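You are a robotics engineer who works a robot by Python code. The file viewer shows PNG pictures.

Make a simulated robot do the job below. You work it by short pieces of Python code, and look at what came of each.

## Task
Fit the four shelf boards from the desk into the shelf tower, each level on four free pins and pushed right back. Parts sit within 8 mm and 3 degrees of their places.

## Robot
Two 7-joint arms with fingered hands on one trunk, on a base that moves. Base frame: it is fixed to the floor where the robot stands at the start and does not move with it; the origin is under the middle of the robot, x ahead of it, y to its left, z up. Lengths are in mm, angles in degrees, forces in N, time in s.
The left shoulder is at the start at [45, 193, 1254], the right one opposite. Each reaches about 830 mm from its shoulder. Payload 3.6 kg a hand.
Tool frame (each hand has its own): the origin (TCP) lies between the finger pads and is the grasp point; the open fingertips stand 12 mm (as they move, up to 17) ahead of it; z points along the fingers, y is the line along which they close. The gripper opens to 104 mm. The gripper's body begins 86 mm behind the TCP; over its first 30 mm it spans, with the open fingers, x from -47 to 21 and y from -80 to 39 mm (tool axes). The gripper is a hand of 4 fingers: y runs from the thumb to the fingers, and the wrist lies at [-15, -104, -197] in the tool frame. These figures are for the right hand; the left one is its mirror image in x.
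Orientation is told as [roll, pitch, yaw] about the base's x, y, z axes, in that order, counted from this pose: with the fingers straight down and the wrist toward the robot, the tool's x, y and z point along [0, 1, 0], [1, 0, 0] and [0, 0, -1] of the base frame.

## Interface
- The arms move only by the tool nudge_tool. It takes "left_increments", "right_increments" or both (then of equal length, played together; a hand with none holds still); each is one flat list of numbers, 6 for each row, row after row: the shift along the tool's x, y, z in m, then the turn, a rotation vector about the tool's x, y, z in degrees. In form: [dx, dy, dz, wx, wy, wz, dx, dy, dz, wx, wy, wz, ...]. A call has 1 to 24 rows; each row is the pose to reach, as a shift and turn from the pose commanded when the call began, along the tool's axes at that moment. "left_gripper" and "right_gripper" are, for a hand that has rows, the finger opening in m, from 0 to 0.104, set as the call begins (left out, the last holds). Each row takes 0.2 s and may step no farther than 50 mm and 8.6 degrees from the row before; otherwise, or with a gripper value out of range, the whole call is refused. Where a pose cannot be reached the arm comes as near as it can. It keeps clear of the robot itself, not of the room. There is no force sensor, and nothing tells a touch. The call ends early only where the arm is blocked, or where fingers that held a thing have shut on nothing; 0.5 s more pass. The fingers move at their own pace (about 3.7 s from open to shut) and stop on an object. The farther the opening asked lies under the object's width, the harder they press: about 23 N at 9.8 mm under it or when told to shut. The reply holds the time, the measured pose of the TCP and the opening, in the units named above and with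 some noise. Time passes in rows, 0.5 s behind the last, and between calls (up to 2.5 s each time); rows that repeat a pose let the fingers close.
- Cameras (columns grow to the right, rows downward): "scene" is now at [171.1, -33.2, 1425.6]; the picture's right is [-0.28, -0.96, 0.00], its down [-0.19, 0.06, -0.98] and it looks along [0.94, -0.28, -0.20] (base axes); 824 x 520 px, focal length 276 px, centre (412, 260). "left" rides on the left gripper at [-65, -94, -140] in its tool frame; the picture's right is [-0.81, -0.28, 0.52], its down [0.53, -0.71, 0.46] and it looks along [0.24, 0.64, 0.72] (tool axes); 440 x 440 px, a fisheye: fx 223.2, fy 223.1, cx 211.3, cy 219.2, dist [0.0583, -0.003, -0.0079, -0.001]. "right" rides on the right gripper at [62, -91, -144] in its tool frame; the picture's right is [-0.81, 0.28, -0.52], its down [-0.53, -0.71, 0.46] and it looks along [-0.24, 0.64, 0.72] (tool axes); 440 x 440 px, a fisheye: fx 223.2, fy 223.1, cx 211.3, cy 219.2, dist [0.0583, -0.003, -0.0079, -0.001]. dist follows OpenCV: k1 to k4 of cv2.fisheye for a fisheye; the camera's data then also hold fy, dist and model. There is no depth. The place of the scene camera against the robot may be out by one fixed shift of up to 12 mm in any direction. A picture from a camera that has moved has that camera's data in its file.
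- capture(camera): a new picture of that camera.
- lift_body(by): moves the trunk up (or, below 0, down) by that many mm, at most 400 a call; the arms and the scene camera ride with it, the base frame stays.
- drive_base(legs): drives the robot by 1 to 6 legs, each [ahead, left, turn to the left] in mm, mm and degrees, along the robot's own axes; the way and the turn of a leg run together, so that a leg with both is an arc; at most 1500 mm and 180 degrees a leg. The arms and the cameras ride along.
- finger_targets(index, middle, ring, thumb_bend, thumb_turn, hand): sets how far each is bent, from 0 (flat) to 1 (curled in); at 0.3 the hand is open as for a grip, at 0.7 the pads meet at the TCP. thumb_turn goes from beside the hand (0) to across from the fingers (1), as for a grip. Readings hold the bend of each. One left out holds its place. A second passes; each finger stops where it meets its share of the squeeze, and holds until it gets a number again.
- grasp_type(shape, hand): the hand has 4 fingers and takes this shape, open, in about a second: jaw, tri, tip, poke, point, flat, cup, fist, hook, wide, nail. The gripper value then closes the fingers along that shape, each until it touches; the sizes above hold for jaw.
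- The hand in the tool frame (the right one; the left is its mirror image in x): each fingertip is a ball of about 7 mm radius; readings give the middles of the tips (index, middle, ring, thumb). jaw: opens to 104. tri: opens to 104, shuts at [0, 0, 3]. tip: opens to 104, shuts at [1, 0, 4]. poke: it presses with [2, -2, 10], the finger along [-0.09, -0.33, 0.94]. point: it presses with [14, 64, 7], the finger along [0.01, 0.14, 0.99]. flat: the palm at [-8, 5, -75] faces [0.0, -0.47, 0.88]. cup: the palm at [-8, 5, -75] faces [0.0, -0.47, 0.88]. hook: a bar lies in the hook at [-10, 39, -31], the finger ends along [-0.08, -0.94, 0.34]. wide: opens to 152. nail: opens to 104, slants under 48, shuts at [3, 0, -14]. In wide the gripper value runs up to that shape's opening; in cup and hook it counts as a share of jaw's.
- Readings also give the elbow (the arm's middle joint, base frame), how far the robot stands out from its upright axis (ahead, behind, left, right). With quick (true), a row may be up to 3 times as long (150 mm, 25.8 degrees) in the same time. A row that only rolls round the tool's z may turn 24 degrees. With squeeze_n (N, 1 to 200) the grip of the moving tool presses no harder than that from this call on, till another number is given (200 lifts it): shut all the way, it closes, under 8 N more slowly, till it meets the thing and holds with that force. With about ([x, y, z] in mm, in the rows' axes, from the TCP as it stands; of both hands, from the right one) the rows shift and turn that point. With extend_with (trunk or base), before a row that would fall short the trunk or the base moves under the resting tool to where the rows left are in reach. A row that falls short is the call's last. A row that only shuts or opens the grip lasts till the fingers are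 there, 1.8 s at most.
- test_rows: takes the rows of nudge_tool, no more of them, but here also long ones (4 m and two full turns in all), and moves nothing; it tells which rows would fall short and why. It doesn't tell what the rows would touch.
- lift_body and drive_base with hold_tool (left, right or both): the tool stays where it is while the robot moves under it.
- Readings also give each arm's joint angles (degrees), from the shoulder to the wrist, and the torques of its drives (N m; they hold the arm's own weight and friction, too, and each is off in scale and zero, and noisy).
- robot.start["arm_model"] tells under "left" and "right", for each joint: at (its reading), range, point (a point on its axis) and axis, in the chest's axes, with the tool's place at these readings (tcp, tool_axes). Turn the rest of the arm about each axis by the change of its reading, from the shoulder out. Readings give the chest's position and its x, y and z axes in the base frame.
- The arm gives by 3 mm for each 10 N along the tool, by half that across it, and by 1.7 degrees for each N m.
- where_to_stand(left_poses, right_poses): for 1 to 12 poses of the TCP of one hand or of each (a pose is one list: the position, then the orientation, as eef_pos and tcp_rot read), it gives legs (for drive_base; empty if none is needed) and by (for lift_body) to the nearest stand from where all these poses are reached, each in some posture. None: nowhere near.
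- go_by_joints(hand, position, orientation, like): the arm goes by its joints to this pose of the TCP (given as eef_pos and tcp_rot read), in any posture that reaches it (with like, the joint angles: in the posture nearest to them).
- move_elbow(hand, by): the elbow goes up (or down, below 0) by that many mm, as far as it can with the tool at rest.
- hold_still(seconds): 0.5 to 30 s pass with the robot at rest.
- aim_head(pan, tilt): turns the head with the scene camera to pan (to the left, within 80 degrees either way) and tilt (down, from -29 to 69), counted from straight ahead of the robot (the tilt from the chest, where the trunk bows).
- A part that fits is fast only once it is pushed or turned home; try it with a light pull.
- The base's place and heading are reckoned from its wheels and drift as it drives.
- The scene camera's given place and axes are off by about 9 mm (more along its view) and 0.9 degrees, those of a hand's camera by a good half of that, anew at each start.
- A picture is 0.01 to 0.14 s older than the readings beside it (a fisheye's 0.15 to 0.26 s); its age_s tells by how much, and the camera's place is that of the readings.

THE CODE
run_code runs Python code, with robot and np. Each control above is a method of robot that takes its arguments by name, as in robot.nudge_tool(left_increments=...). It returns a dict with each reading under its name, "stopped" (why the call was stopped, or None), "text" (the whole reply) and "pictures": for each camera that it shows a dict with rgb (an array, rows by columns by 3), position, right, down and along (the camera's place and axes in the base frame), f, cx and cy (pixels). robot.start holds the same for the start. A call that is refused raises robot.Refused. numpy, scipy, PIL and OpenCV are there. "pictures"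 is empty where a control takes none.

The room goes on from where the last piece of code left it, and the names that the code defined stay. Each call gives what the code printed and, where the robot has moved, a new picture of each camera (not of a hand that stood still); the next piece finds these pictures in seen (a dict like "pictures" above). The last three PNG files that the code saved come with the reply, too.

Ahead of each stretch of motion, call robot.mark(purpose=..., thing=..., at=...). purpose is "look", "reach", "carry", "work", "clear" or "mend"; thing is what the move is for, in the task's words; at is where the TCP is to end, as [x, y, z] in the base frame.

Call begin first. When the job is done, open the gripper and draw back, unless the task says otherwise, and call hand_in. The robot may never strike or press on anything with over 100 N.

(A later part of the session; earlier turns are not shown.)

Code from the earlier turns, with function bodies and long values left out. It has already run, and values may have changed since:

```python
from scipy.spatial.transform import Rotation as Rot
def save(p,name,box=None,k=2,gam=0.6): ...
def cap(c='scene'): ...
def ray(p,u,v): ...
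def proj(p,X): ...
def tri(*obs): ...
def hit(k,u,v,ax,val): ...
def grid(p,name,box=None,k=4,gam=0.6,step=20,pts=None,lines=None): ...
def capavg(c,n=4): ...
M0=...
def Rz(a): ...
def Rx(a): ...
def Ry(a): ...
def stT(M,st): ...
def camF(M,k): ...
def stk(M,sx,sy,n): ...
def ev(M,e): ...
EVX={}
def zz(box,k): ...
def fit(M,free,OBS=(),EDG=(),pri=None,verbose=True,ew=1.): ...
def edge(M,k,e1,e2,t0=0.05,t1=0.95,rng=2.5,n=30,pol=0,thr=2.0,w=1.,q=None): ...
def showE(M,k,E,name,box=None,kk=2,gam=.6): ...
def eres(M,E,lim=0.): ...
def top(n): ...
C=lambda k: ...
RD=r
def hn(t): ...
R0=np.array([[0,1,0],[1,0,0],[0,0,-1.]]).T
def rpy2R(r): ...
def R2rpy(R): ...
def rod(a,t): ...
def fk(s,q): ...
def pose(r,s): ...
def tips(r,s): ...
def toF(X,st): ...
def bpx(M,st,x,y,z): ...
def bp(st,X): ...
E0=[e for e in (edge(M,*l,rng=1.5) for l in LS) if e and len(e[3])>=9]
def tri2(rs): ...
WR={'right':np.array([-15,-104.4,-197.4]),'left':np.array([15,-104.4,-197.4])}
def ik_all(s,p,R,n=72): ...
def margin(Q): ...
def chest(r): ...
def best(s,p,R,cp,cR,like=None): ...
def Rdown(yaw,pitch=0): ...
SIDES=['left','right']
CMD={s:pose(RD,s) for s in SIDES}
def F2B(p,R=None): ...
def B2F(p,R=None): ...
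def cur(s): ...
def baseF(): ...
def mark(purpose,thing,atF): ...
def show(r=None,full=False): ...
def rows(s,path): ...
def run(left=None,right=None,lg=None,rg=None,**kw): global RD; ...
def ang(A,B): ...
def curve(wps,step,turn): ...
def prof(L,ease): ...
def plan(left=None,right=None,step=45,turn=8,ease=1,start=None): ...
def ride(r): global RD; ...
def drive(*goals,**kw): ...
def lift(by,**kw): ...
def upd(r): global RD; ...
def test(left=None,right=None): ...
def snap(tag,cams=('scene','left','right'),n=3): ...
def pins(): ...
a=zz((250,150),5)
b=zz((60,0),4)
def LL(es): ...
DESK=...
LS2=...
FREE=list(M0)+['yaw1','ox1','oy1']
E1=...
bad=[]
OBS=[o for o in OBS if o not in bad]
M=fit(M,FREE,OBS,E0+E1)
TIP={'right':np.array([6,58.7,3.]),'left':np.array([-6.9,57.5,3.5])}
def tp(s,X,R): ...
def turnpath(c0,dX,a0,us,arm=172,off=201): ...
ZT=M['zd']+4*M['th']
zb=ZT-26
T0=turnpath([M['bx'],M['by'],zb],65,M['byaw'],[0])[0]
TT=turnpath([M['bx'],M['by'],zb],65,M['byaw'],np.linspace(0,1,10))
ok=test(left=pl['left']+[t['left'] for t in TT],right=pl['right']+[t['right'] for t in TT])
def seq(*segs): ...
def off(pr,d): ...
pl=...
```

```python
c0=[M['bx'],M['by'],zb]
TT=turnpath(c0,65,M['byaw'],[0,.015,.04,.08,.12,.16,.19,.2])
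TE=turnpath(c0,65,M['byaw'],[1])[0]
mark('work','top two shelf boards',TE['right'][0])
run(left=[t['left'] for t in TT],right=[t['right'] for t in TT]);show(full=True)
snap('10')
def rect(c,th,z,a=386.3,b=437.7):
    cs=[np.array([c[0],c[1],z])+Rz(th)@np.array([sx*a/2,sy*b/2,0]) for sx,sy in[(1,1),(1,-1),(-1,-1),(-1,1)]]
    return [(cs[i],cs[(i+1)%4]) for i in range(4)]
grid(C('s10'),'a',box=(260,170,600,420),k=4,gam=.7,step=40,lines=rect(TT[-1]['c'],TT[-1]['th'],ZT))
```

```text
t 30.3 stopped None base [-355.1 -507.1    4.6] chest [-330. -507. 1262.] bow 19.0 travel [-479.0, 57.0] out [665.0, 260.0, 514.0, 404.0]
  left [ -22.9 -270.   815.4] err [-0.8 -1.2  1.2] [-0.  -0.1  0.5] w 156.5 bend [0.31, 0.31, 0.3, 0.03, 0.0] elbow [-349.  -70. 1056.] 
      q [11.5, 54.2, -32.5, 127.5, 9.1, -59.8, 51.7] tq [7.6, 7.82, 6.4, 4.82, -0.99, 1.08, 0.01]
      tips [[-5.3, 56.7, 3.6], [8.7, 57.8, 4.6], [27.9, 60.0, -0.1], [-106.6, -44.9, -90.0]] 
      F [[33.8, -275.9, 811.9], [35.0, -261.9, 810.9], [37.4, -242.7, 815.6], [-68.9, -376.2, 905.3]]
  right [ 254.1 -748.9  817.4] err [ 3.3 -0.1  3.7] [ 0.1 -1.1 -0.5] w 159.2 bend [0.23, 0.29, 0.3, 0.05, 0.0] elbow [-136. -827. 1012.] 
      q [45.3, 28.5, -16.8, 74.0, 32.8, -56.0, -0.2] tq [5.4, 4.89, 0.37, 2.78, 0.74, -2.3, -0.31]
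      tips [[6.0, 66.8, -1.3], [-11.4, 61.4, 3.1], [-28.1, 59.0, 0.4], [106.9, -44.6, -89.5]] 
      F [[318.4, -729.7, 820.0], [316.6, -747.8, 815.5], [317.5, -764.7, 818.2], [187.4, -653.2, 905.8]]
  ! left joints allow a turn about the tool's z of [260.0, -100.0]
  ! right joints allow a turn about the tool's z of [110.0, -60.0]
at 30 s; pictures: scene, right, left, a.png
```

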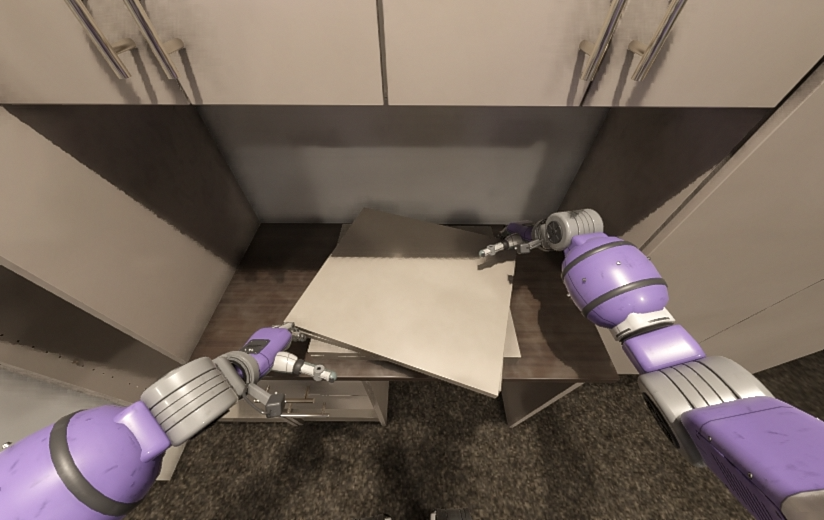

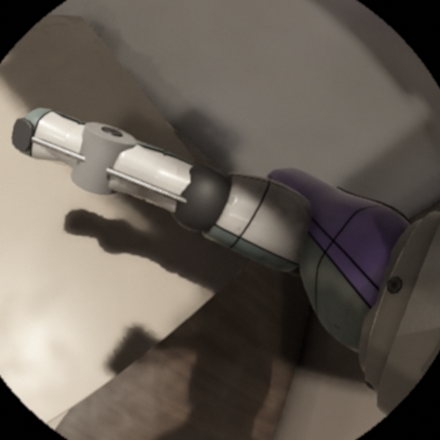

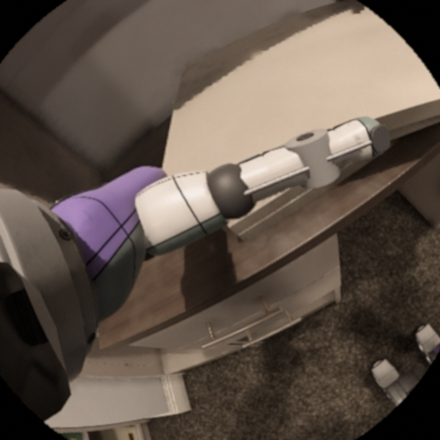

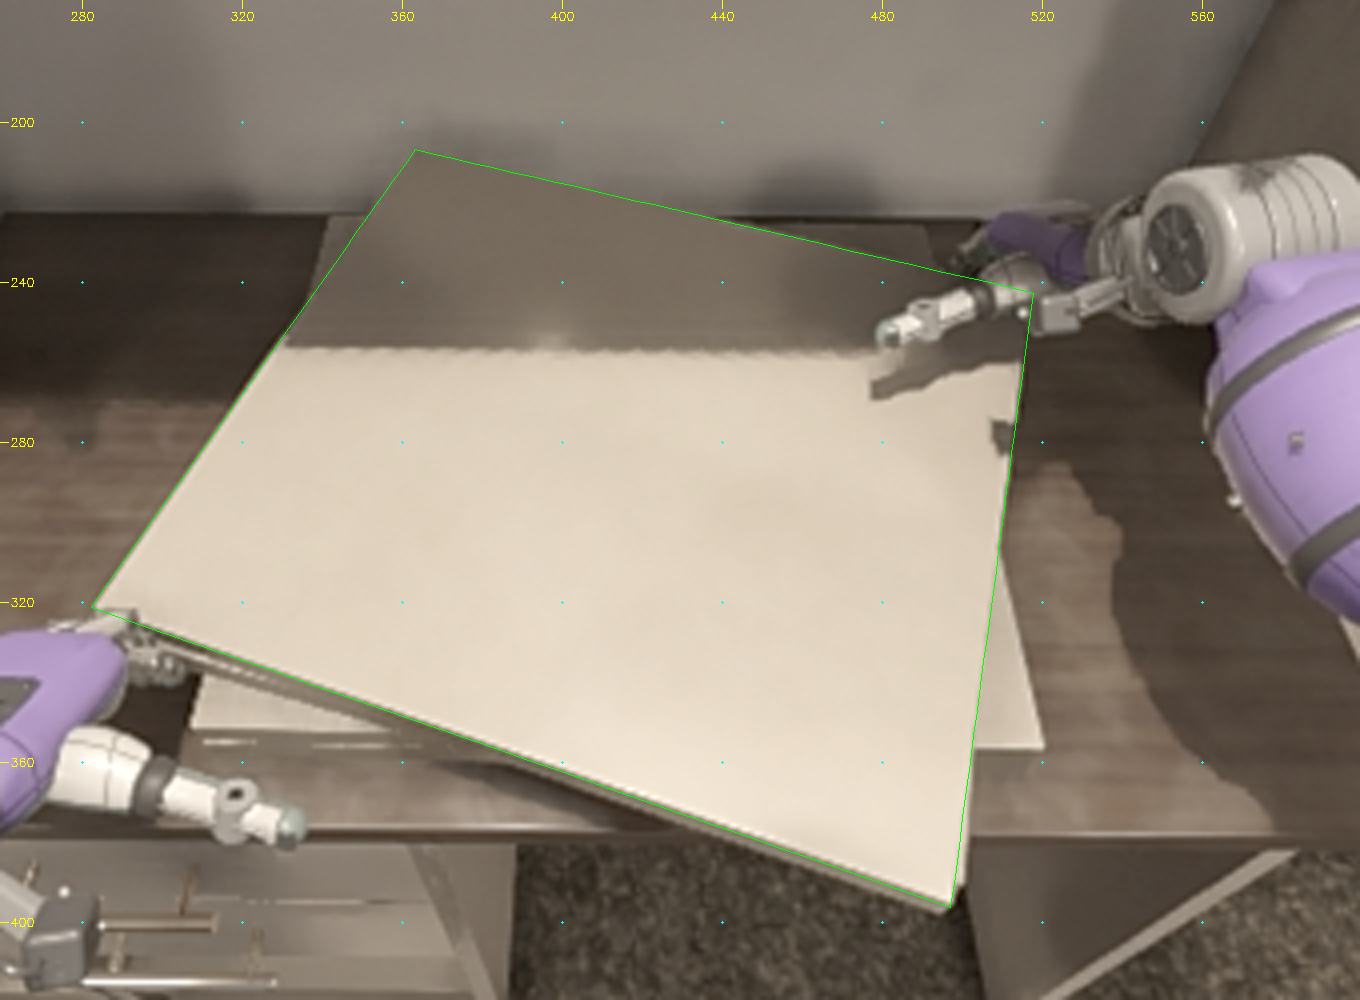

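```python
def turnpath(c0,dX,a0,us,arm=172,off=201,u0=0.2):
    out=[];v0=dX/0.637
    for u in us:
        um=(np.arange(50)+.5)/50*u;th=np.radians(a0+(-90-a0)*um);w=-v0*(1-um)*np.pi/2*u/50
        c=np.array(c0,float)+[np.sum(w*np.cos(th)),np.sum(w*np.sin(th)),0];t=a0+(-90-a0)*u
        k=np.interp(u,[u0,u0+.08,.6,1],[0,1,1,.3])
        out.append(dict(c=c,th=t,left=tp('left',c+Rz(t)@np.array([-off,arm,0]),Rdown(2-15*u,0)),right=tp('right',c+Rz(t)@np.array([off,-arm,-4*k]),Rdown(6+30*u,12*k))))
    return out
TT=turnpath(c0,65,M['byaw'],0.2+0.8*prof(17,2))
if test(left=[t['left'] for t in TT],right=[t['right'] for t in TT]):
    run(left=[t['left'] for t in TT],right=[t['right'] for t in TT]);show(full=True)
    snap('11')
    grid(C('s11'),'a',box=(260,170,600,440),k=4,gam=.7,step=40,lines=rect(TT[-1]['c'],TT[-1]['th'],ZT))
```

```text
t 34.6 stopped None base [-355.1 -507.     4.6] chest [-328. -506. 1260.] bow 19.2 travel [-479.0, 57.0] out [704.0, 260.0, 399.0, 492.0]
  left [ 252.  -245.4  811.6] err [-0.3  4.7 -2.6] [0.4 0.3 1.1] w 158.5 bend [0.3, 0.3, 0.3, 0.03, 0.0] elbow [-130. -164. 1060.] 
      q [62.2, 28.6, -45.0, 61.1, 45.5, -47.5, 2.2] tq [18.41, -2.4, 4.53, 8.39, 1.52, 1.48, -0.04]
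      tips [[-4.3, 59.7, 1.9], [10.5, 59.3, 4.5], [27.9, 60.0, -0.1], [-106.6, -44.9, -90.0]] 
      F [[309.5, -261.9, 809.3], [312.1, -247.3, 806.7], [316.5, -230.5, 811.4], [186.5, -341.0, 901.4]]
  right [ -79.7 -714.7  815.7] err [ 1.3 -3.8 -0.5] [-0.3 -0.3 -1.3] w 156.4 bend [0.33, 0.3, 0.3, 0.04, 0.0] elbow [-390. -930. 1064.] 
      q [-20.2, 45.2, -0.1, 134.6, 32.8, -52.4, 0.1] tq [-0.69, 4.65, -1.11, 7.08, 2.0, 0.77, -0.08]
      tips [[2.1, 52.6, 4.5], [-11.8, 58.8, 3.7], [-28.1, 59.0, 0.4], [106.9, -44.6, -89.5]] 
      F [[-37.9, -683.3, 808.0], [-24.9, -691.2, 808.5], [-15.3, -704.3, 811.9], [-173.0, -648.5, 907.0]]
  ! left joints allow a turn about the tool's z of [40.0, -90.0]
  ! right joints allow a turn about the tool's z of [60.0, -260.0]
at 35 s; pictures: scene, right, left, a.png
```

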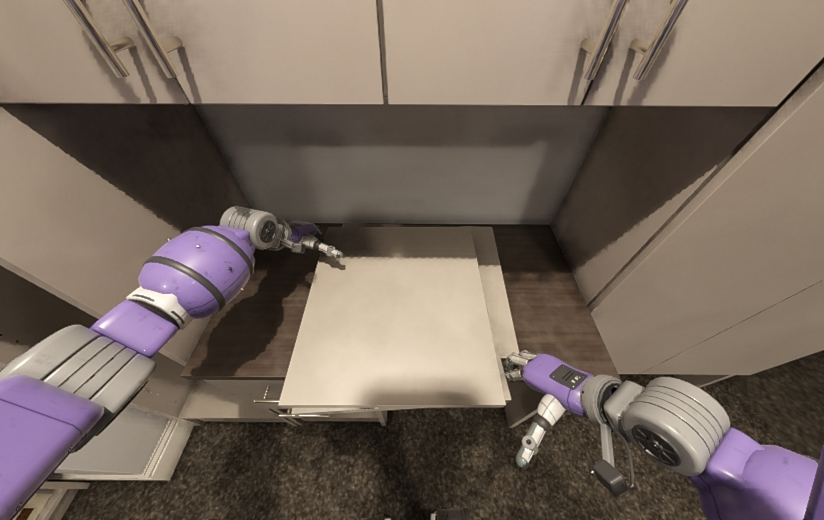

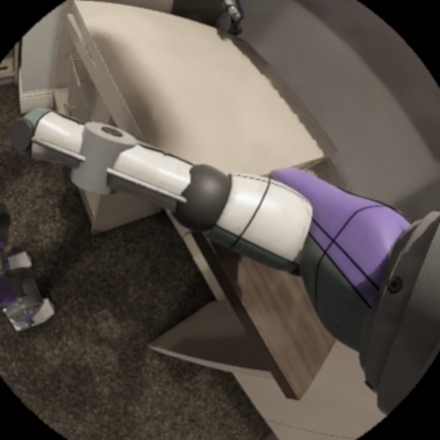

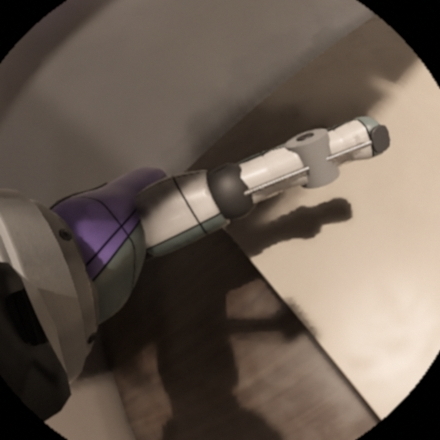

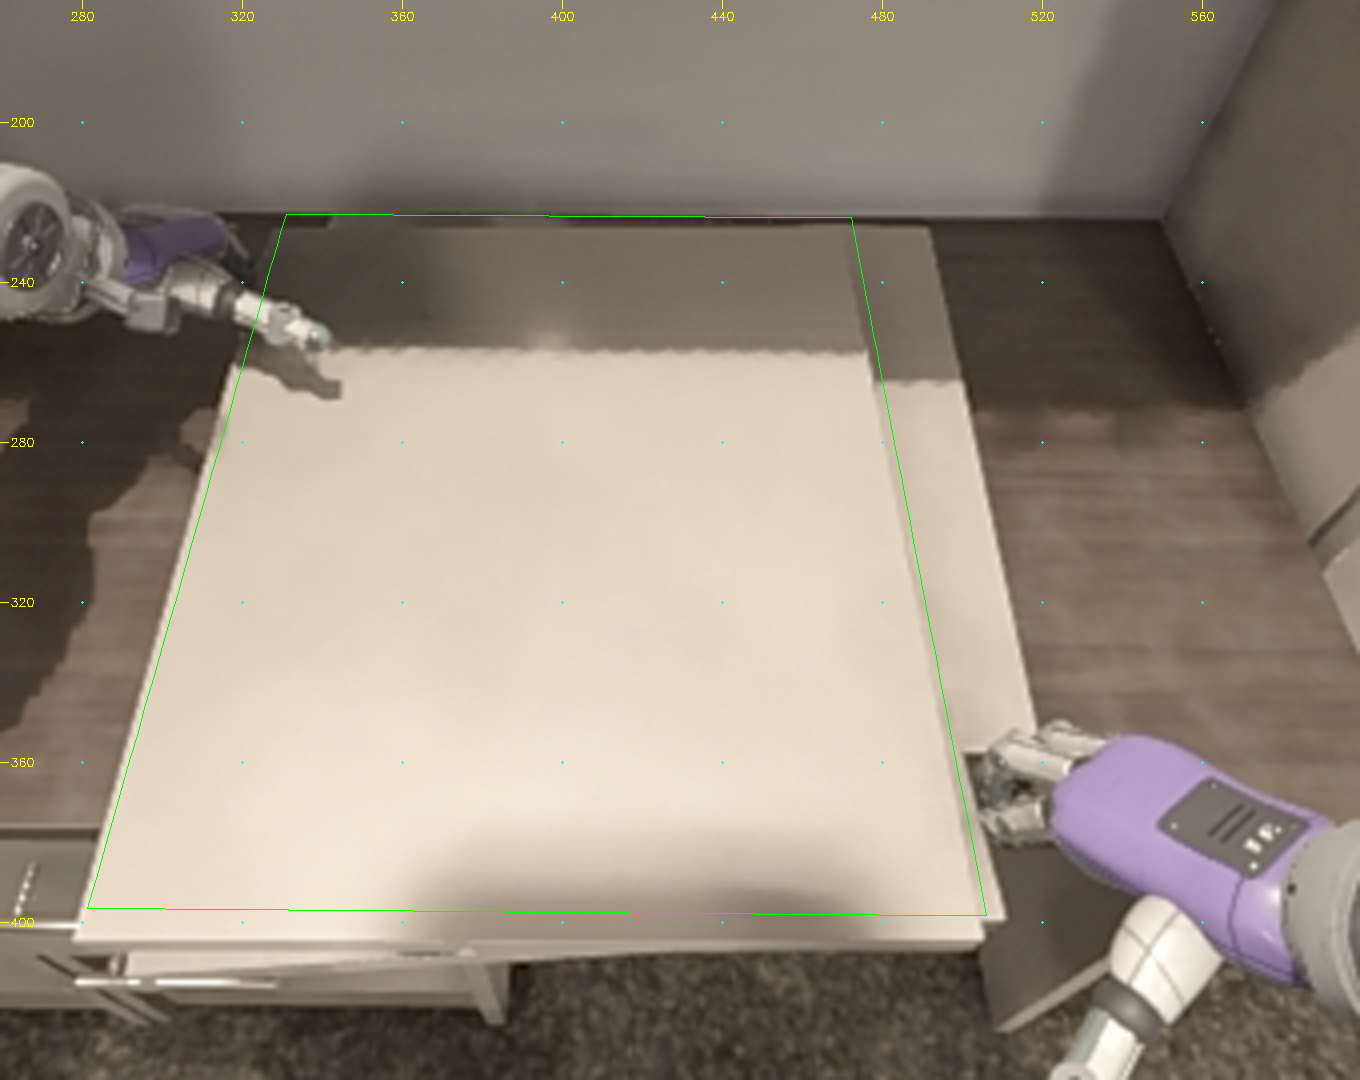

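```python
BL,BW,TH=437.7,386.3,19.0
def brd(M,sx,sy,sz):
    return np.array([M['cx'],M['cy'],M['cz']])+Rz(M['cyaw'])@Ry(M['cpit'])@Rx(M['crol'])@np.array([sx*BL/2,sy*BW/2,sz*TH])
EVX['brd']=brd
BT=[('brd(M,1,1,1)','brd(M,1,-1,1)'),('brd(M,1,1,1)','brd(M,-1,1,1)'),('brd(M,-1,1,1)','brd(M,-1,-1,1)'),('brd(M,1,-1,1)','brd(M,-1,-1,1)')]
BB=[(a.replace(',1)',',0)'),b.replace(',1)',',0)')) for a,b in BT]
z=zz((260,170),4)
cs=np.array([hit(C('s11'),*z(*q),2,ZT) for q in [(274,228),(845,225),(984,940),(74,941)]]);print(cs,cs.mean(0))
print('2nd',[hit(C('s11'),*z(*q),2,ZT-19) for q in [(1006,918),(124,979)]])
M.update(cx=cs.mean(0)[0],cy=cs.mean(0)[1],cz=ZT-TH,cyaw=0.5,cpit=0.,crol=0.)
E=[e for e in (edge(M,k,*l) for k in ['s11','r11'] for l in BT) if e]
M=fit(M,['cx','cy','cyaw'],(),E)
HV=np.array([0,.883,.469]);NV=np.array([0,-.469,.883]);PALM=np.array([0,5,-75.])
def Rup(yaw,pit):
    A=np.c_[HV,np.cross(NV,HV),NV];return Rz(yaw)@Ry(-pit)@Rot.from_matrix(A.T).as_matrix()
def supp(hc=50,yaw=0,pit=5,x=2):
    R=Rup(yaw,pit);pt=PALM+np.array([x,0,0])+hc*HV+(20-(hc+43)*np.tan(np.radians(pit)))*NV
    return (-R@pt,R)
def pinch(y=-110,yaw=8,dep=24,up=False):
    R=Rz(yaw)@(Rx(180) if up else np.eye(3))@Ry(-90)@R0;return (np.array([-BL/2+dep,y,TH/2]),R)
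def on(c,Rb,g): return (np.array(c,float)+Rb@g[0],Rb@g[1])
def sols(s,p,R,cp,cR,br):
    Q=ik_all(s,cR.T@(p-cp),cR.T@R,72)
    if len(Q)==0: return Q
    Q=Q[(margin(Q)>4)&(Q[:,1]>-8)&(np.sign(Q[:,5])==br)&(abs(Q[:,2])<75)];return Q[np.argsort(Q[:,1])]
for name,c,rol,cp in [('desk',[-185,0,818],0,[-720,-20,1060]),('z3 tilt',[-20,0,950],18,[-560,-20,1160]),('z3 end',[222,0,880],0,[-500,-20,1160]),('z4 tilt',[60,0,1425],18,[-560,-20,1315]),('z4 end',[222,0,1352],0,[-560,-20,1315])]:
    print(name)
    for s,g in (('left',supp()),('right',pinch())):
        for br in(-1,1):
            Q=sols(s,*on(c,Rx(rol),g),np.array(cp),Ry(19),br)
            print('  ',s,br,len(Q),*( [Q[0].round(0),Q[len(Q)//2].round(0),Q[-1].round(0)] if len(Q) else []))
```

```text
[[ 339.5 -272.5  836.7]
 [ 346.1 -659.   836.7]
 [ -93.6 -661.1  836.7]
 [ -97.  -276.   836.7]] [ 123.75 -467.15  836.7 ]
2nd [array([ -80.5, -678.6,  817.7]), array([-107.6, -293.9,  817.7])]
cx=124.61±0.30; cy=-464.68±0.28; cyaw=0.67±0.11 rms 0.59
desk
   left -1 11 [  27.   -5.  -29.   83. -138.  -40.  -51.] [  37.    7.  -49.   83. -111.  -54.  -64.] [ 51.  15. -71.  83. -91. -70. -68.]
   left 1 11 [ 27.  -5. -29.  83.  42.  40. 129.] [ 37.   7. -49.  83.  69.  54. 116.] [ 51.  15. -71.  83.  89.  70. 112.]
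   right -1 11 [ -10.   15.  -24.  118. -157.  -45.  152.] [   2.   33.  -43.  118. -131.  -59.  129.] [  24.   44.  -71.  118. -114.  -78.  116.]
   right 1 16 [-16.  -4.  -9. 118. -11.  43.   3.] [ -4.  26. -34. 118.  40.  53. -43.] [ 24.  44. -71. 118.  66.  78. -64.]
z3 tilt
   left -1 13 [  24.   -7.  -21.   91. -158.  -22.  -51.] [  35.   10.  -44.   91. -111.  -39.  -82.] [ 53.  21. -71.  91. -87. -60. -86.]
   left 1 13 [ 24.  -7. -21.  91.  22.  22. 129.] [ 35.  10. -44.  91.  69.  39.  98.] [ 53.  21. -71.  91.  93.  60.  94.]
   right -1 13 [ -10.    4.  -22.  113. -158.  -50.  166.] [   3.   25.  -43.  113. -129.  -65.  141.] [  27.   37.  -74.  113. -111.  -88.  128.]
   right 1 16 [-14.  -7. -13. 113.   3.  47.   2.] [  0.  22. -39. 113.  47.  62. -36.] [ 27.  37. -74. 113.  69.  88. -52.]
z3 end
   left -1 0
   left 1 0
   right -1 11 [  23.    9.  -23.   83. -155.  -45.  161.] [  32.   22.  -45.   83. -126.  -56.  144.] [  48.   31.  -71.   83. -104.  -72.  136.]
   right 1 16 [ 20.  -6.  -4.  83. -11.  43.   5.] [ 28.  18. -36.  83.  44.  51. -30.] [ 48.  31. -71.  83.  76.  72. -44.]
z4 tilt
   left -1 12 [  69.   -3.  -26.   99.  -30.  -35. -164.] [  82.   14.  -48.   99.  -35.  -48. -133.] [  98.   23.  -71.   99.  -32.  -59. -113.]
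   left 1 13 [ 67.  -7. -23.  99. 152.  33.  10.] [ 79.  11. -44.  99. 145.  46.  42.] [ 98.  23. -71.  99. 148.  59.  67.]
   right -1 0
   right 1 0
z4 end
   left -1 5 [ 97.  -8. -53.  27. -86. -37. -53.] [ 98.  -7. -63.  27. -77. -39. -53.] [101.  -6. -72.  27. -68. -42. -51.]
   left 1 5 [ 97.  -8. -53.  27.  94.  37. 127.] [ 98.  -7. -63.  27. 103.  39. 127.] [101.  -6. -72.  27. 112.  42. 129.]
   right -1 16 [ 48.  -5.  -8. 112.  -3. -14.   2.] [ 59.  25. -35. 112. -54. -35.  78.] [ 86.  42. -71. 112. -53. -59. 103.]
   right 1 14 [  49.    3.  -14.  112.  152.   17. -147.] [ 62.  28. -39. 112. 125.  38. -97.] [ 86.  42. -71. 112. 127.  59. -77.]
at 35 s; pictures: none, as the robot has not moved
```

```python
xr=M['cx']+BL/2;yc=M['cy']+2.5-17
Lt=lambda x,y,z,yaw=0,pit=0: tp('left',[x,y,z],Rdown(yaw,pit))
rc=cur('right')
p1=seq(dict(left=[Lt(308,-252,830,-12),Lt(315,-275,868,-10),Lt(350,yc+40,870,-2),Lt(xr+15,yc,858)],right=[off(rc,[0,-25,0])],step=40),
       dict(left=[Lt(xr+15,yc,ZT-8)],right=[off(rc,[0,-26,0])],step=16,ease=0))
p2=plan(left=[Lt(xr+7-60,yc,ZT-8,0,10)],start={'left':p1['left'][-1]},step=18)
if test(left=p1['left']+p2['left']) and test(right=p1['right']):
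    mark('reach','top shelf board',p1['left'][-1][0]);run(**p1)
    mark('work','top shelf board',p2['left'][-1][0]);run(**p2);show(full=True)
    snap('12');M['cx']-=56
    for rng in (5,2):
        E=[e for e in (edge(M,k,*l,rng=rng) for k in ['s12'] for l in BT) if e]
        M=fit(M,['cx','cy','cyaw'],(),E)
    grid(C('s12'),'a',box=(240,170,600,470),k=4,gam=.7,step=40,lines=LL(BT))
```

```text
t 38.8 stopped None base [-355.1 -507.1    4.6] chest [-329. -507. 1261.] bow 19.1 travel [-479.0, 57.0] out [674.0, 260.0, 274.0, 509.0]
  left [ 236.7 -472.7  843.4] err [ 2.2 -0.4  1.2] [-0.1 -0.4 -0.1] w 155.8 bend [0.32, 0.32, 0.3, 0.02, 0.0] elbow [ -66. -288. 1079.] 
      q [72.8, 5.4, -61.9, 59.2, 28.9, -68.4, 43.9] tq [13.79, -0.98, 3.59, 3.54, 1.03, -0.99, -0.22]
      tips [[-7.2, 56.1, 4.1], [11.0, 56.1, 5.6], [27.9, 58.5, 0.9], [-106.6, -44.9, -90.0]] 
      F [[291.3, -480.0, 830.0], [291.1, -461.8, 828.5], [294.2, -444.9, 832.7], [207.2, -579.1, 939.8]]
  right [ -81.1 -736.3  815.1] err [-0.1  0.6 -1.1] [-0.1  0.1 -0.1] w 153.9 bend [0.32, 0.3, 0.3, 0.04, 0.0] elbow [-390. -945. 1085.] 
      q [-24.0, 49.5, 3.7, 132.4, 38.8, -47.7, -2.6] tq [0.48, 5.69, 3.83, 4.64, 0.17, 0.59, -0.01]
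      tips [[8.7, 54.4, 2.9], [-11.8, 58.8, 3.7], [-28.1, 59.0, 0.4], [106.9, -44.6, -89.5]] 
      F [[-42.3, -697.6, 808.7], [-26.8, -711.6, 807.6], [-16.9, -724.6, 810.9], [-175.1, -672.4, 907.3]]
  ! left joints allow a turn about the tool's z of [60.0, -50.0]
cx=67.83±0.41; cy=-464.20±0.40; cyaw=0.12±0.16 rms 0.22
cx=67.82±0.41; cy=-464.17±0.40; cyaw=0.17±0.16 rms 0.21
at 39 s; pictures: scene, right, left, a.png
```

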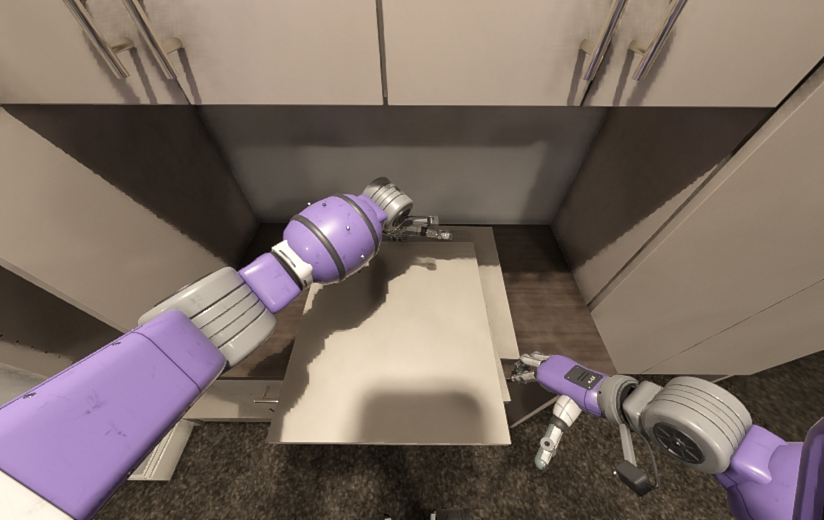

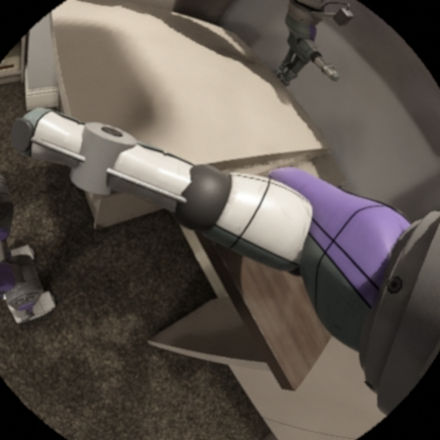

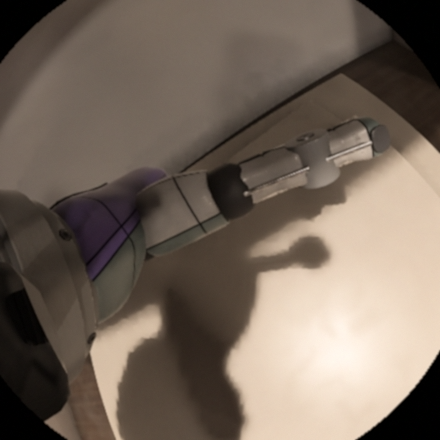

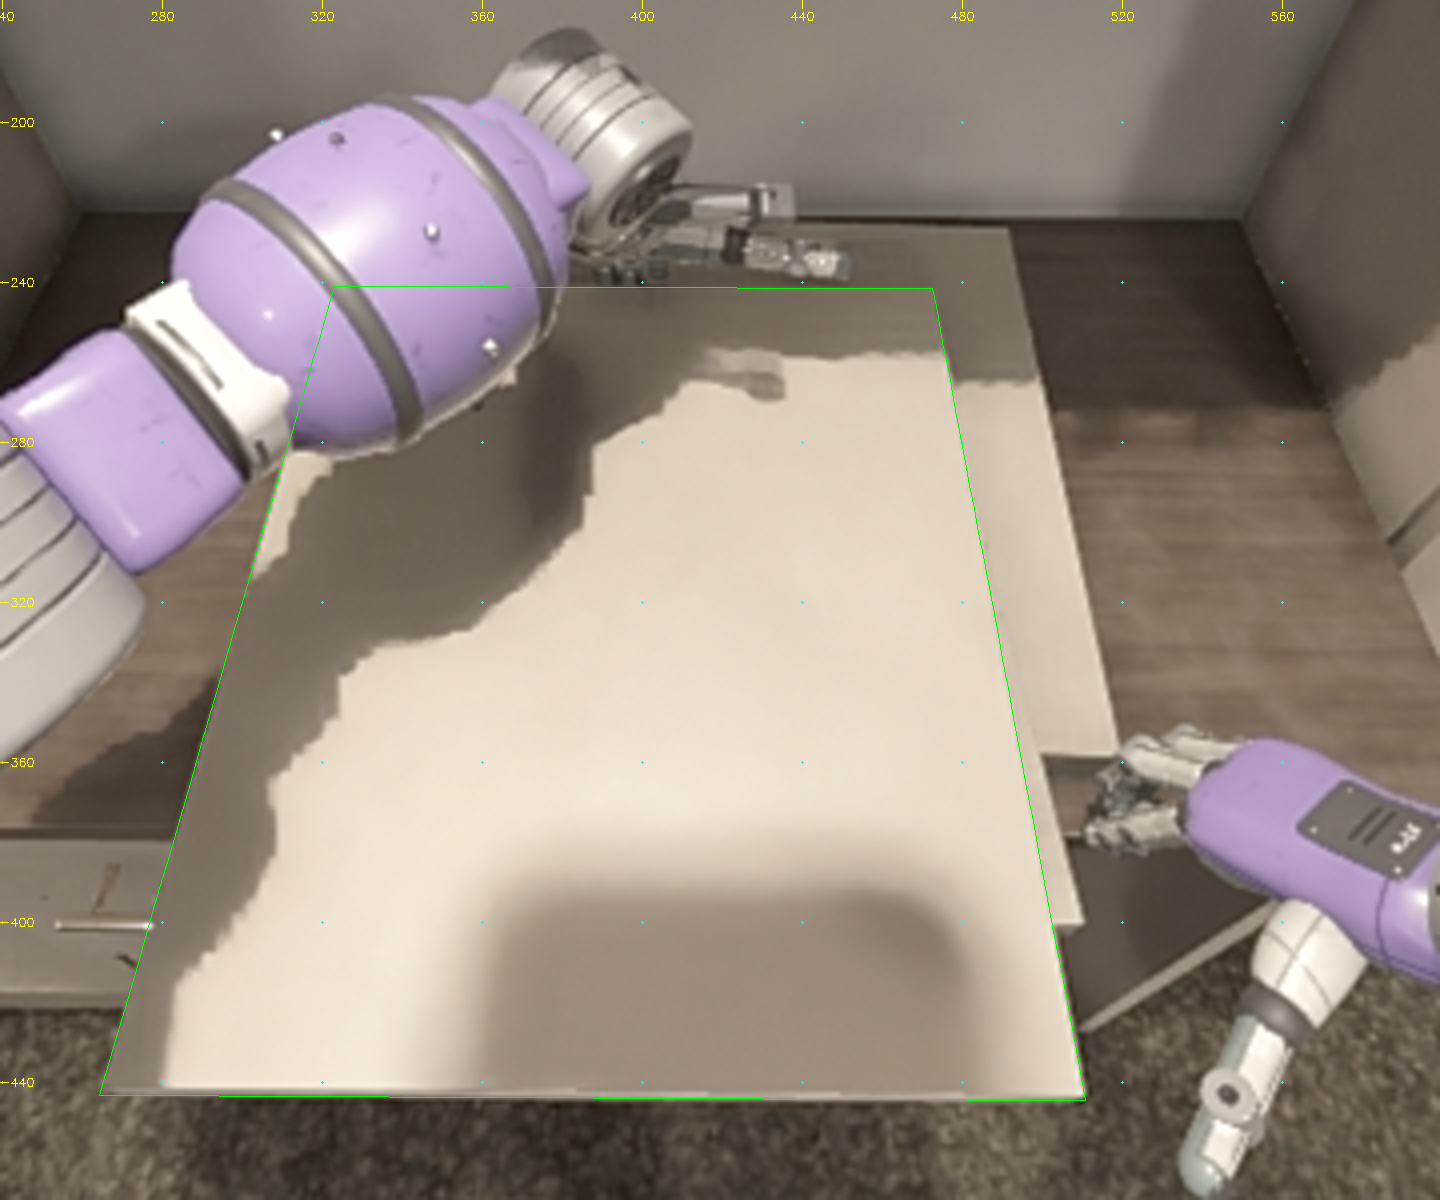

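```python
B1=dict(c=np.array([M['cx'],M['cy'],ZT-TH]),yaw=M['cyaw'])
lc=cur('left')
pl=plan(left=[off(lc,[8,0,22]),off(lc,[-15,15,62]),([60,-300,900],Rdown(0,-10))])
mark('clear','top shelf board',pl['left'][-1][0])
if test(**pl) and run(**pl):
    mark('reach','top shelf board',[-190,-574,827])
    upd(robot.finger_targets(index=0.,middle=0.,ring=0.,thumb_bend=0.0,thumb_turn=0.0,hand='left'))
    upd(robot.grasp_type(shape='jaw',hand='right'))
    show(full=True)
```

```text
t 43.0 stopped None base [-355.1 -507.1    4.6] chest [-330. -506. 1261.] bow 19.1 travel [-479.0, 57.0] out [543.0, 260.0, 515.0, 509.0]
  left [  60.3 -302.4  899.2] err [ 0.3 -2.4 -0.8] [-0.2  0.2 -0.3] w 165.7 bend [0.07, 0.0, 0.0, 0.02, 0.0] elbow [-250.  -55. 1093.] 
      q [45.8, 57.9, -57.5, 130.0, 9.9, -67.0, 66.6] tq [9.18, 7.55, 6.61, 4.62, -0.69, 0.31, -0.01]
      tips [[-11.1, 87.3, -15.7], [11.2, 106.3, -20.4], [32.6, 97.9, -23.9], [-106.6, -44.9, -90.0]] 
      F [[143.6, -313.7, 929.6], [161.6, -291.5, 937.4], [152.8, -270.1, 939.3], [0.2, -408.4, 980.6]]
  right [ -81.5 -736.2  815.2] err [-0.5  0.7 -1. ] [-0.1  0.1 -0.1] w 98.4 bend [0.3, 0.3, 0.3, 0.34, 0.96] elbow [-388. -944. 1085.] 
      q [-24.0, 49.5, 3.8, 132.5, 38.8, -47.7, -2.6] tq [0.64, 6.61, 4.58, 4.92, 0.04, 0.47, 0.03]
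      tips [[6.9, 58.1, 3.5], [-11.8, 58.8, 3.7], [-28.1, 59.0, 0.4], [2.2, -60.5, 1.3]] 
      F [[-38.7, -696.8, 808.0], [-27.2, -711.5, 807.7], [-17.3, -724.5, 811.0], [-131.8, -769.8, 817.8]]
at 43 s; pictures: scene, right, left
```

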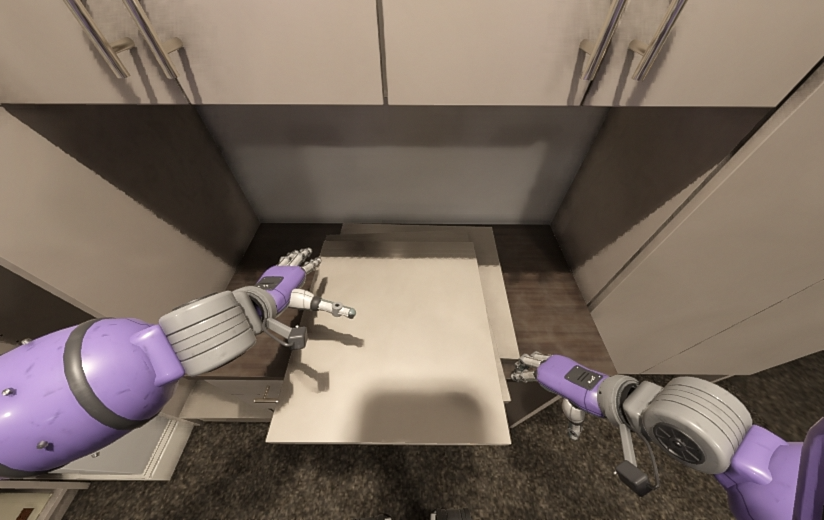

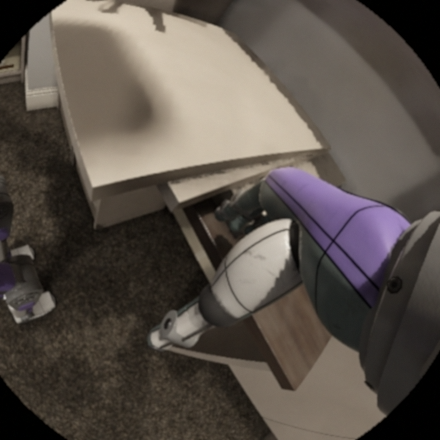

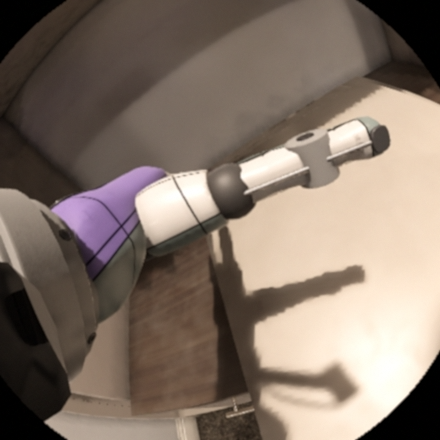

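```python
drive([-790,-504,0]);show(full=True)
print(hn(RD['left_fingertips']))
```

```text
t 46.1 stopped None base [-793.6 -506.9    0.5] chest [-769. -505. 1260.] bow 19.1 travel [-479.0, 58.0] out [543.0, 260.0, 515.0, 509.0]
  left [-365.  -331.6  899. ] err [ 0.1 -2.4 -0.8] [-0.2  0.2 -0.3] w 167.9 bend [0.0, 0.0, 0.0, 0.02, 0.0] elbow [-655.  -61. 1096.] 
      q [45.8, 58.0, -57.4, 129.9, 9.9, -66.8, 66.6] tq [9.37, 7.18, 6.11, 4.12, -0.69, 0.29, -0.01]
      tips [[-11.6, 96.3, -24.6], [11.2, 106.3, -20.4], [32.6, 97.9, -23.9], [-106.6, -44.9, -90.0]] 
      F [[-275.5, -350.6, 939.5], [-263.1, -328.7, 937.0], [-270.2, -306.6, 938.9], [-433.1, -432.6, 980.5]]
  right [-540.9 -754.   815.7] err [-0.5  0.8 -1. ] [-0.1  0.1 -0.1] w 98.7 bend [0.3, 0.3, 0.3, 0.34, 0.97] elbow [-866. -934. 1087.] 
      q [-24.0, 49.5, 3.8, 132.5, 38.8, -47.8, -2.5] tq [0.36, 6.19, 3.67, 5.18, 0.09, 0.58, -0.02]
      tips [[6.9, 58.1, 3.5], [-11.8, 58.8, 3.7], [-28.1, 59.0, 0.4], [-0.6, -59.5, 1.8]] 
      F [[-495.2, -718.1, 808.5], [-484.9, -733.7, 808.2], [-476.1, -747.5, 811.5], [-591.5, -785.4, 817.7]]
[[ -11.6  104.3    1.7]
 [  11.2  115.1    0.7]
 [  32.6  106.     1.6]
 [-106.6  -51.1   10.2]]
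at 46 s; pictures: scene, right, left
```

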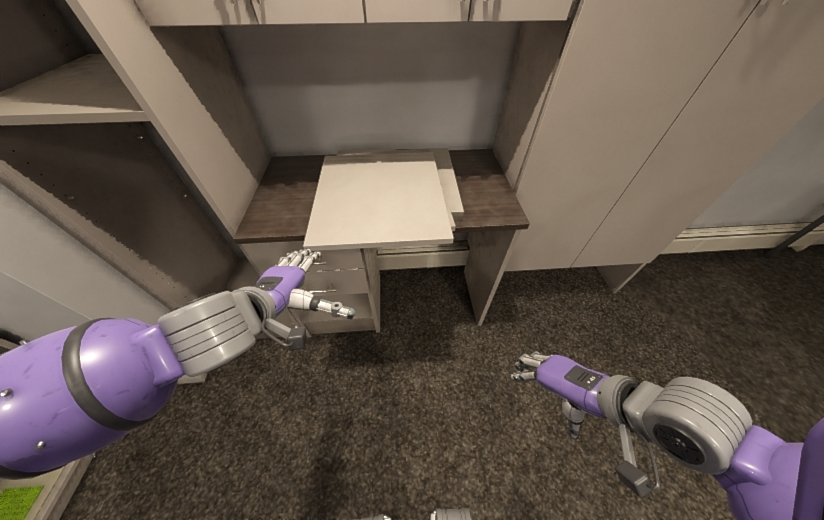

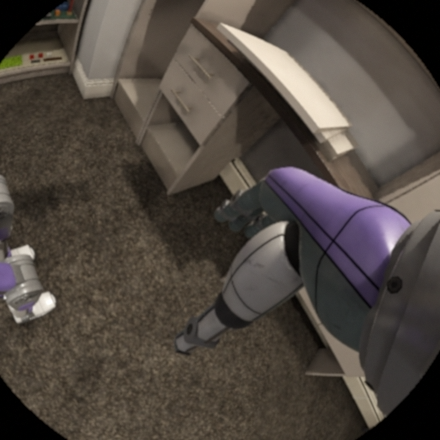

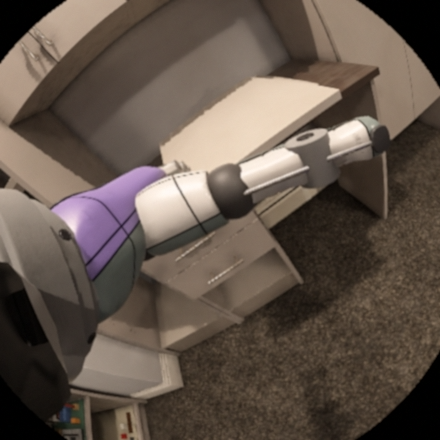

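```python
lift(-190);show()
cp,cR=B2F(*chest(RD))
def supp(hc=55,yaw=0,pit=3.5,x=0):
    R=Rup(yaw,pit);pt=PALM+np.array([x,0,0])+hc*HV+(7.5+(108-hc)*np.tan(np.radians(pit)))*NV
    return (-R@pt,R)
GS=supp();GP=pinch()
cP=np.array([-205,B1['c'][1],B1['c'][2]])
for s,pr in (('left',off(on(cP,np.eye(3),GS),[0,0,-15])),('right',on(B1['c'],np.eye(3),GP)),('right',on(cP,np.eye(3),GP))):
    print(s,pr[0],pr[0]+pr[1]@WR[s])
    for br in(-1,1):
        Q=sols(s,*pr,cp,cR,br);print('  ',s,br,len(Q),*( [Q[0].round(0),Q[len(Q)//2].round(0),Q[-1].round(0)] if len(Q) else []))
```

```text
t 49.0 stopped None base [-793.8 -507.     0.5] chest [-724. -505. 1071.] bow 34.8 travel [-289.0, 248.0] out [543.0, 286.0, 476.0, 525.0]
  left [-365.7 -332.7  711.7] err [ 0.1 -2.4 -0.8] [-0.2  0.2 -0.3] w 168.0 bend [0.0, 0.0, 0.0, 0.02, 0.0] elbow [-698. -101.  826.] 
      q [30.5, 44.3, -25.3, 138.0, 6.6, -72.0, 44.6] tq [5.54, 6.92, 4.74, 5.33, -0.56, 0.62, 0.0]
  right [-541.7 -754.4  625.8] err [-0.5  0.8 -1. ] [-0.1  0.1 -0.1] w 98.7 bend [0.3, 0.3, 0.3, 0.34, 0.97] elbow [-841. -953.  936.] 
      q [-22.4, 53.7, 7.7, 137.1, 32.3, -40.0, 4.4] tq [-0.46, 3.95, 3.26, 4.5, 0.04, 0.69, -0.06]
left [-232.711 -464.168  858.988] [-409.511 -479.168  722.578]
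   left -1 13 [  36.   -7.  -23.   86. -150.  -36.  -42.] [  47.    9.  -46.   86. -114.  -52.  -62.] [ 65.  19. -74.  86. -90. -73. -67.]
   left 1 13 [ 36.  -7. -23.  86.  30.  36. 138.] [ 47.   9. -46.  86.  66.  52. 118.] [ 65.  19. -74.  86.  90.  73. 113.]
right [-127.034 -574.168  827.233] [-320.425 -616.495  722.833]
   right -1 12 [  52.    4.  -22.   72. -156.  -42.  162.] [  62.   18.  -49.   72. -119.  -54.  144.] [ 75.  25. -75.  72. -97. -69. 138.]
   right 1 16 [49. -7. -6. 72. -5. 40.  0.] [ 57.  14. -40.  72.  50.  49. -32.] [ 75.  25. -75.  72.  83.  69. -42.]
right [-399.85  -574.168  827.233] [-593.241 -616.495  722.833]
   right -1 10 [   6.   16.  -29.  117. -155.  -49.  146.] [  20.   32.  -49.  117. -131.  -62.  125.] [  37.   40.  -71.  117. -117.  -77.  115.]
   right 1 16 [ -2.  -7. -11. 117. -14.  46.   2.] [ 11.  23. -36. 117.  36.  53. -43.] [ 37.  40. -71. 117.  63.  77. -65.]
at 49 s; pictures: scene, right, left
```

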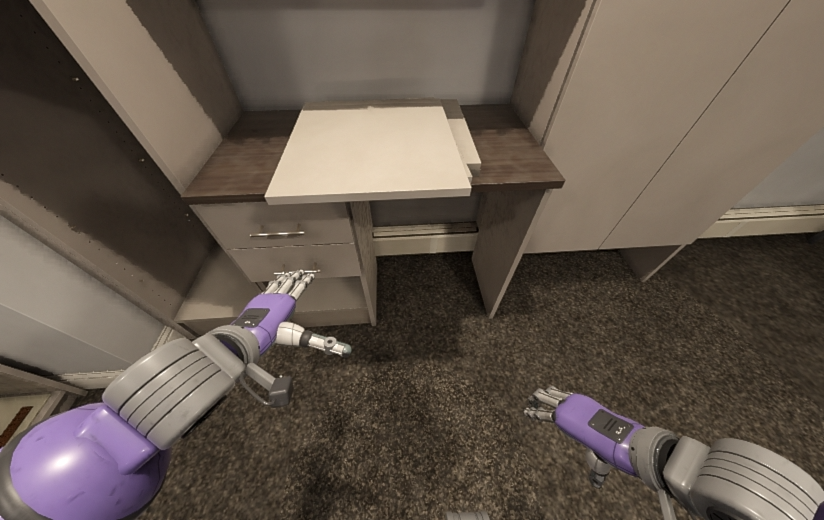

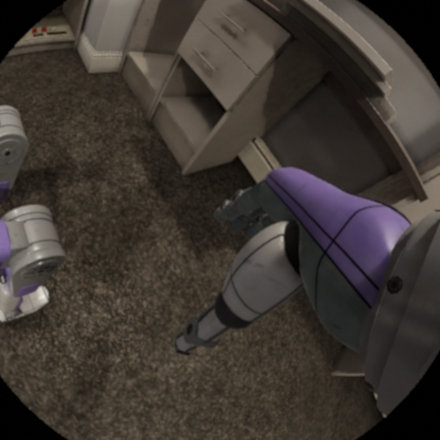

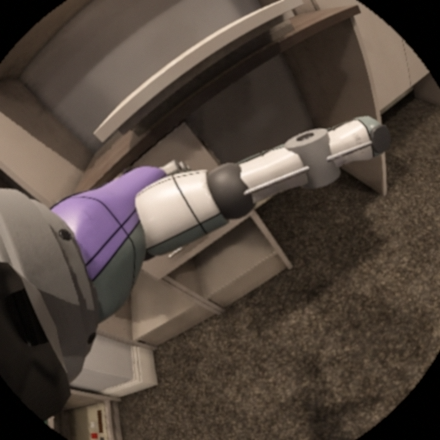

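```python
def jsweep(s,q1,n=12):
    cp,cR=B2F(*chest(RD));q0=np.array(RD[s+'_joint angles']);out=[]
    for t in np.linspace(0,1,n):
        p,R,pts,_=fk(s,q0+(q1-q0)*t);T=np.r_[np.array(RD[s+'_fingertips']),[[62 if s=='right' else -62,-91,-144]]]
        out.append(np.r_[p+T@R.T,pts[[3,5]]]@cR.T+cp)
    return np.array(out)
def gobj(s,pr,like):
    p,R=F2B(*pr);r=upd(robot.go_by_joints(hand=s,position=[float(v) for v in p],orientation=[float(v) for v in R2rpy(R)],like=[float(v) for v in like]))
    CMD[s]=(p,R) if np.linalg.norm(p-pose(r,s)[0])<6 else pose(r,s)
    return not r['stopped']
preL=off(on(cP,np.eye(3),GS),[-45,20,-25]);preR=off(on(B1['c'],np.eye(3),GP),[-85,-25,0])
qL=best('left',*preL,cp,cR,like=np.array([45,15,-45,95,66,52,118]))[0];qR=best('right',*preR,cp,cR,like=np.array([45,20,-40,90,50,50,-35]))[0]
SL=jsweep('left',qL);SR=jsweep('right',qR)
print(qL,qR,SL.reshape(-1,3).max(0),SL.reshape(-1,3).min(0),SR.reshape(-1,3).max(0),SR.reshape(-1,3).min(0))
print(R2rpy(F2B(*preR)[1]),ang(rpy2R(R2rpy(F2B(*preR)[1])),F2B(*preR)[1]))
if SL[...,0].max()<-170 and SR[...,0].max()<-170:
    mark('reach','top shelf board',preL[0])
    if gobj('left',preL,qL):
        mark('reach','top shelf board',preR[0]);gobj('right',preR,qR)
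    show(full=True)
```

```text
[ 40.  14. -47.  93.  65.  54. 117.] [ 43.  23. -38.  93.  53.  49. -39.] [-191.228 -103.417  907.907] [-699.659 -518.31   708.071] [-206.193 -560.057  937.122] [-842.639 -951.894  611.447]
[ -0.074 -90.      0.   ] 6.3611458696112205e-15
Traceback (most recent call last):
  File "code29", line 19, in <module>
    if gobj('left',preL,qL):
       ~~~~^^^^^^^^^^^^^^^^
  File "code29", line 9, in gobj
    p,R=F2B(*pr);r=upd(robot.go_by_joints(hand=s,position=[float(v) for v in p],orientation=[float(v) for v in R2rpy(R)],like=[float(v) for v in like]))
                       ~~~~~~~~~~~~~~~~~~^^^^^^^^^^^^^^^^^^^^^^^^^^^^^^^^^^^^^^^^^^^^^^^^^^^^^^^^^^^^^^^^^^^^^^^^^^^^^^^^^^^^^^^^^^^^^^^^^^^^^^^^^^^^^^
Refused: it found no way there; nothing moved
at 49 s; pictures: scene
```

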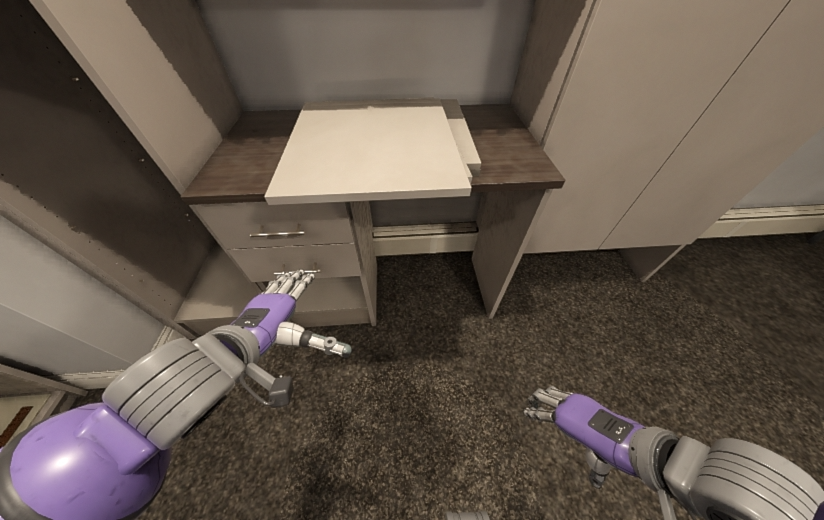

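```python
def jpath(s,q1,goal,n=16):
    cp,cR=B2F(*chest(RD));q0=np.array(RD[s+'_joint angles']);W=[]
    for t in np.linspace(0,1,n+1):
        p,R,_,_=fk(s,q0+(q1-q0)*t);W.append((cR@p+cp,Rot.from_matrix(cR@R).as_matrix()))
    c=cur(s);d0=c[0]-W[0][0];d1=goal[0]-W[-1][0];r0=Rot.from_matrix(c[1]@W[0][1].T).as_rotvec();r1=Rot.from_matrix(goal[1]@W[-1][1].T).as_rotvec()
    return [(p+d0*(1-t)+d1*t,Rot.from_rotvec(r0*(1-t)+r1*t).as_matrix()@R) for t,(p,R) in zip(np.linspace(0,1,n+1),W)][1:]
wl=jpath('left',qL,preL);wr_=jpath('right',qR,preR)
print(test(left=wl),test(right=wr_),test(left=wl,right=wr_))
print(R2rpy(F2B(*preL)[1]),np.array([w[0] for w in wl]).round(0))
```

```text
test: ["left hand would fall short: row 16 (row 16: the arm would meet the robot's body; short by 5.0 mm and 75.0 degrees; another posture of the arm reaches the last pose; with extend_with the robot looks for a place from which the rows are in reach)"]
test: ["left hand would fall short: row 16 (row 16: the arm would meet the robot's body; short by 5.0 mm and 75.0 degrees; another posture of the arm reaches the last pose; with extend_with the robot looks for a place from which the rows are in reach)"]
False True False
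[180.     24.475  -8.074] [[-360. -369.  709.]
 [-355. -407.  710.]
 [-352. -441.  717.]
 [-348. -472.  729.]
 [-345. -498.  744.]
 [-340. -518.  762.]
 [-335. -533.  782.]
 [-328. -541.  802.]
 [-321. -543.  821.]
 [-313. -539.  838.]
 [-304. -531.  851.]
 [-296. -518.  860.]
 [-288. -502.  864.]
 [-282. -484.  864.]
 [-279. -464.  859.]
 [-278. -444.  849.]]
at 49 s; pictures: scene
```

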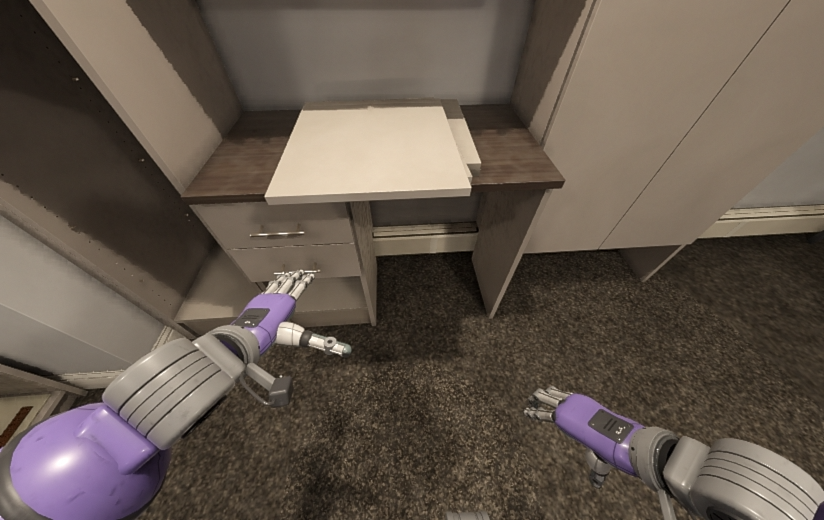

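```python
for yaw in (0,-10,-20,-30):
    for dy in (20,80):
        g=off(on(cP,np.eye(3),supp(yaw=yaw)),[-45,dy,-25]);q=best('left',*g,cp,cR,like=np.array([40,10,-35,95,50,45,135]))[0]
        print(yaw,dy,q,test(left=jpath('left',q,g)))
```

```text
test: ["left hand would fall short: row 16 (row 16: the arm would meet the robot's body; short by 4.0 mm and 75.0 degrees; another posture of the arm reaches the last pose; with extend_with the robot looks for a place from which the rows are in reach)"]
0 20 [ 33.   6. -35.  93.  50.  45. 125.] False
test: ['left hand would fall short: row 16 (row 16: joint 3, 6 at its end (1 is at the shoulder); short by 7.0 mm and 74.0 degrees; another posture of the arm reaches the last pose; with extend_with the robot looks for a place from which the rows are in reach)']
0 80 [ 32.  14. -32.  98.  53.  44. 129.] False
-10 20 [ 35.  14. -37.  96.  49.  40. 135.] True
-10 80 [ 33.  22. -33.  99.  51.  40. 141.] True
-20 20 [ 40.  24. -44.  97.  52.  41. 144.] True
-20 80 [ 38.  32. -40.  99.  51.  42. 152.] True
-30 20 [ 43.  30. -47.  96.  46.  40. 159.] True
-30 80 [ 45.  41. -50.  97.  50.  46. 163.] True
at 49 s; pictures: scene
```

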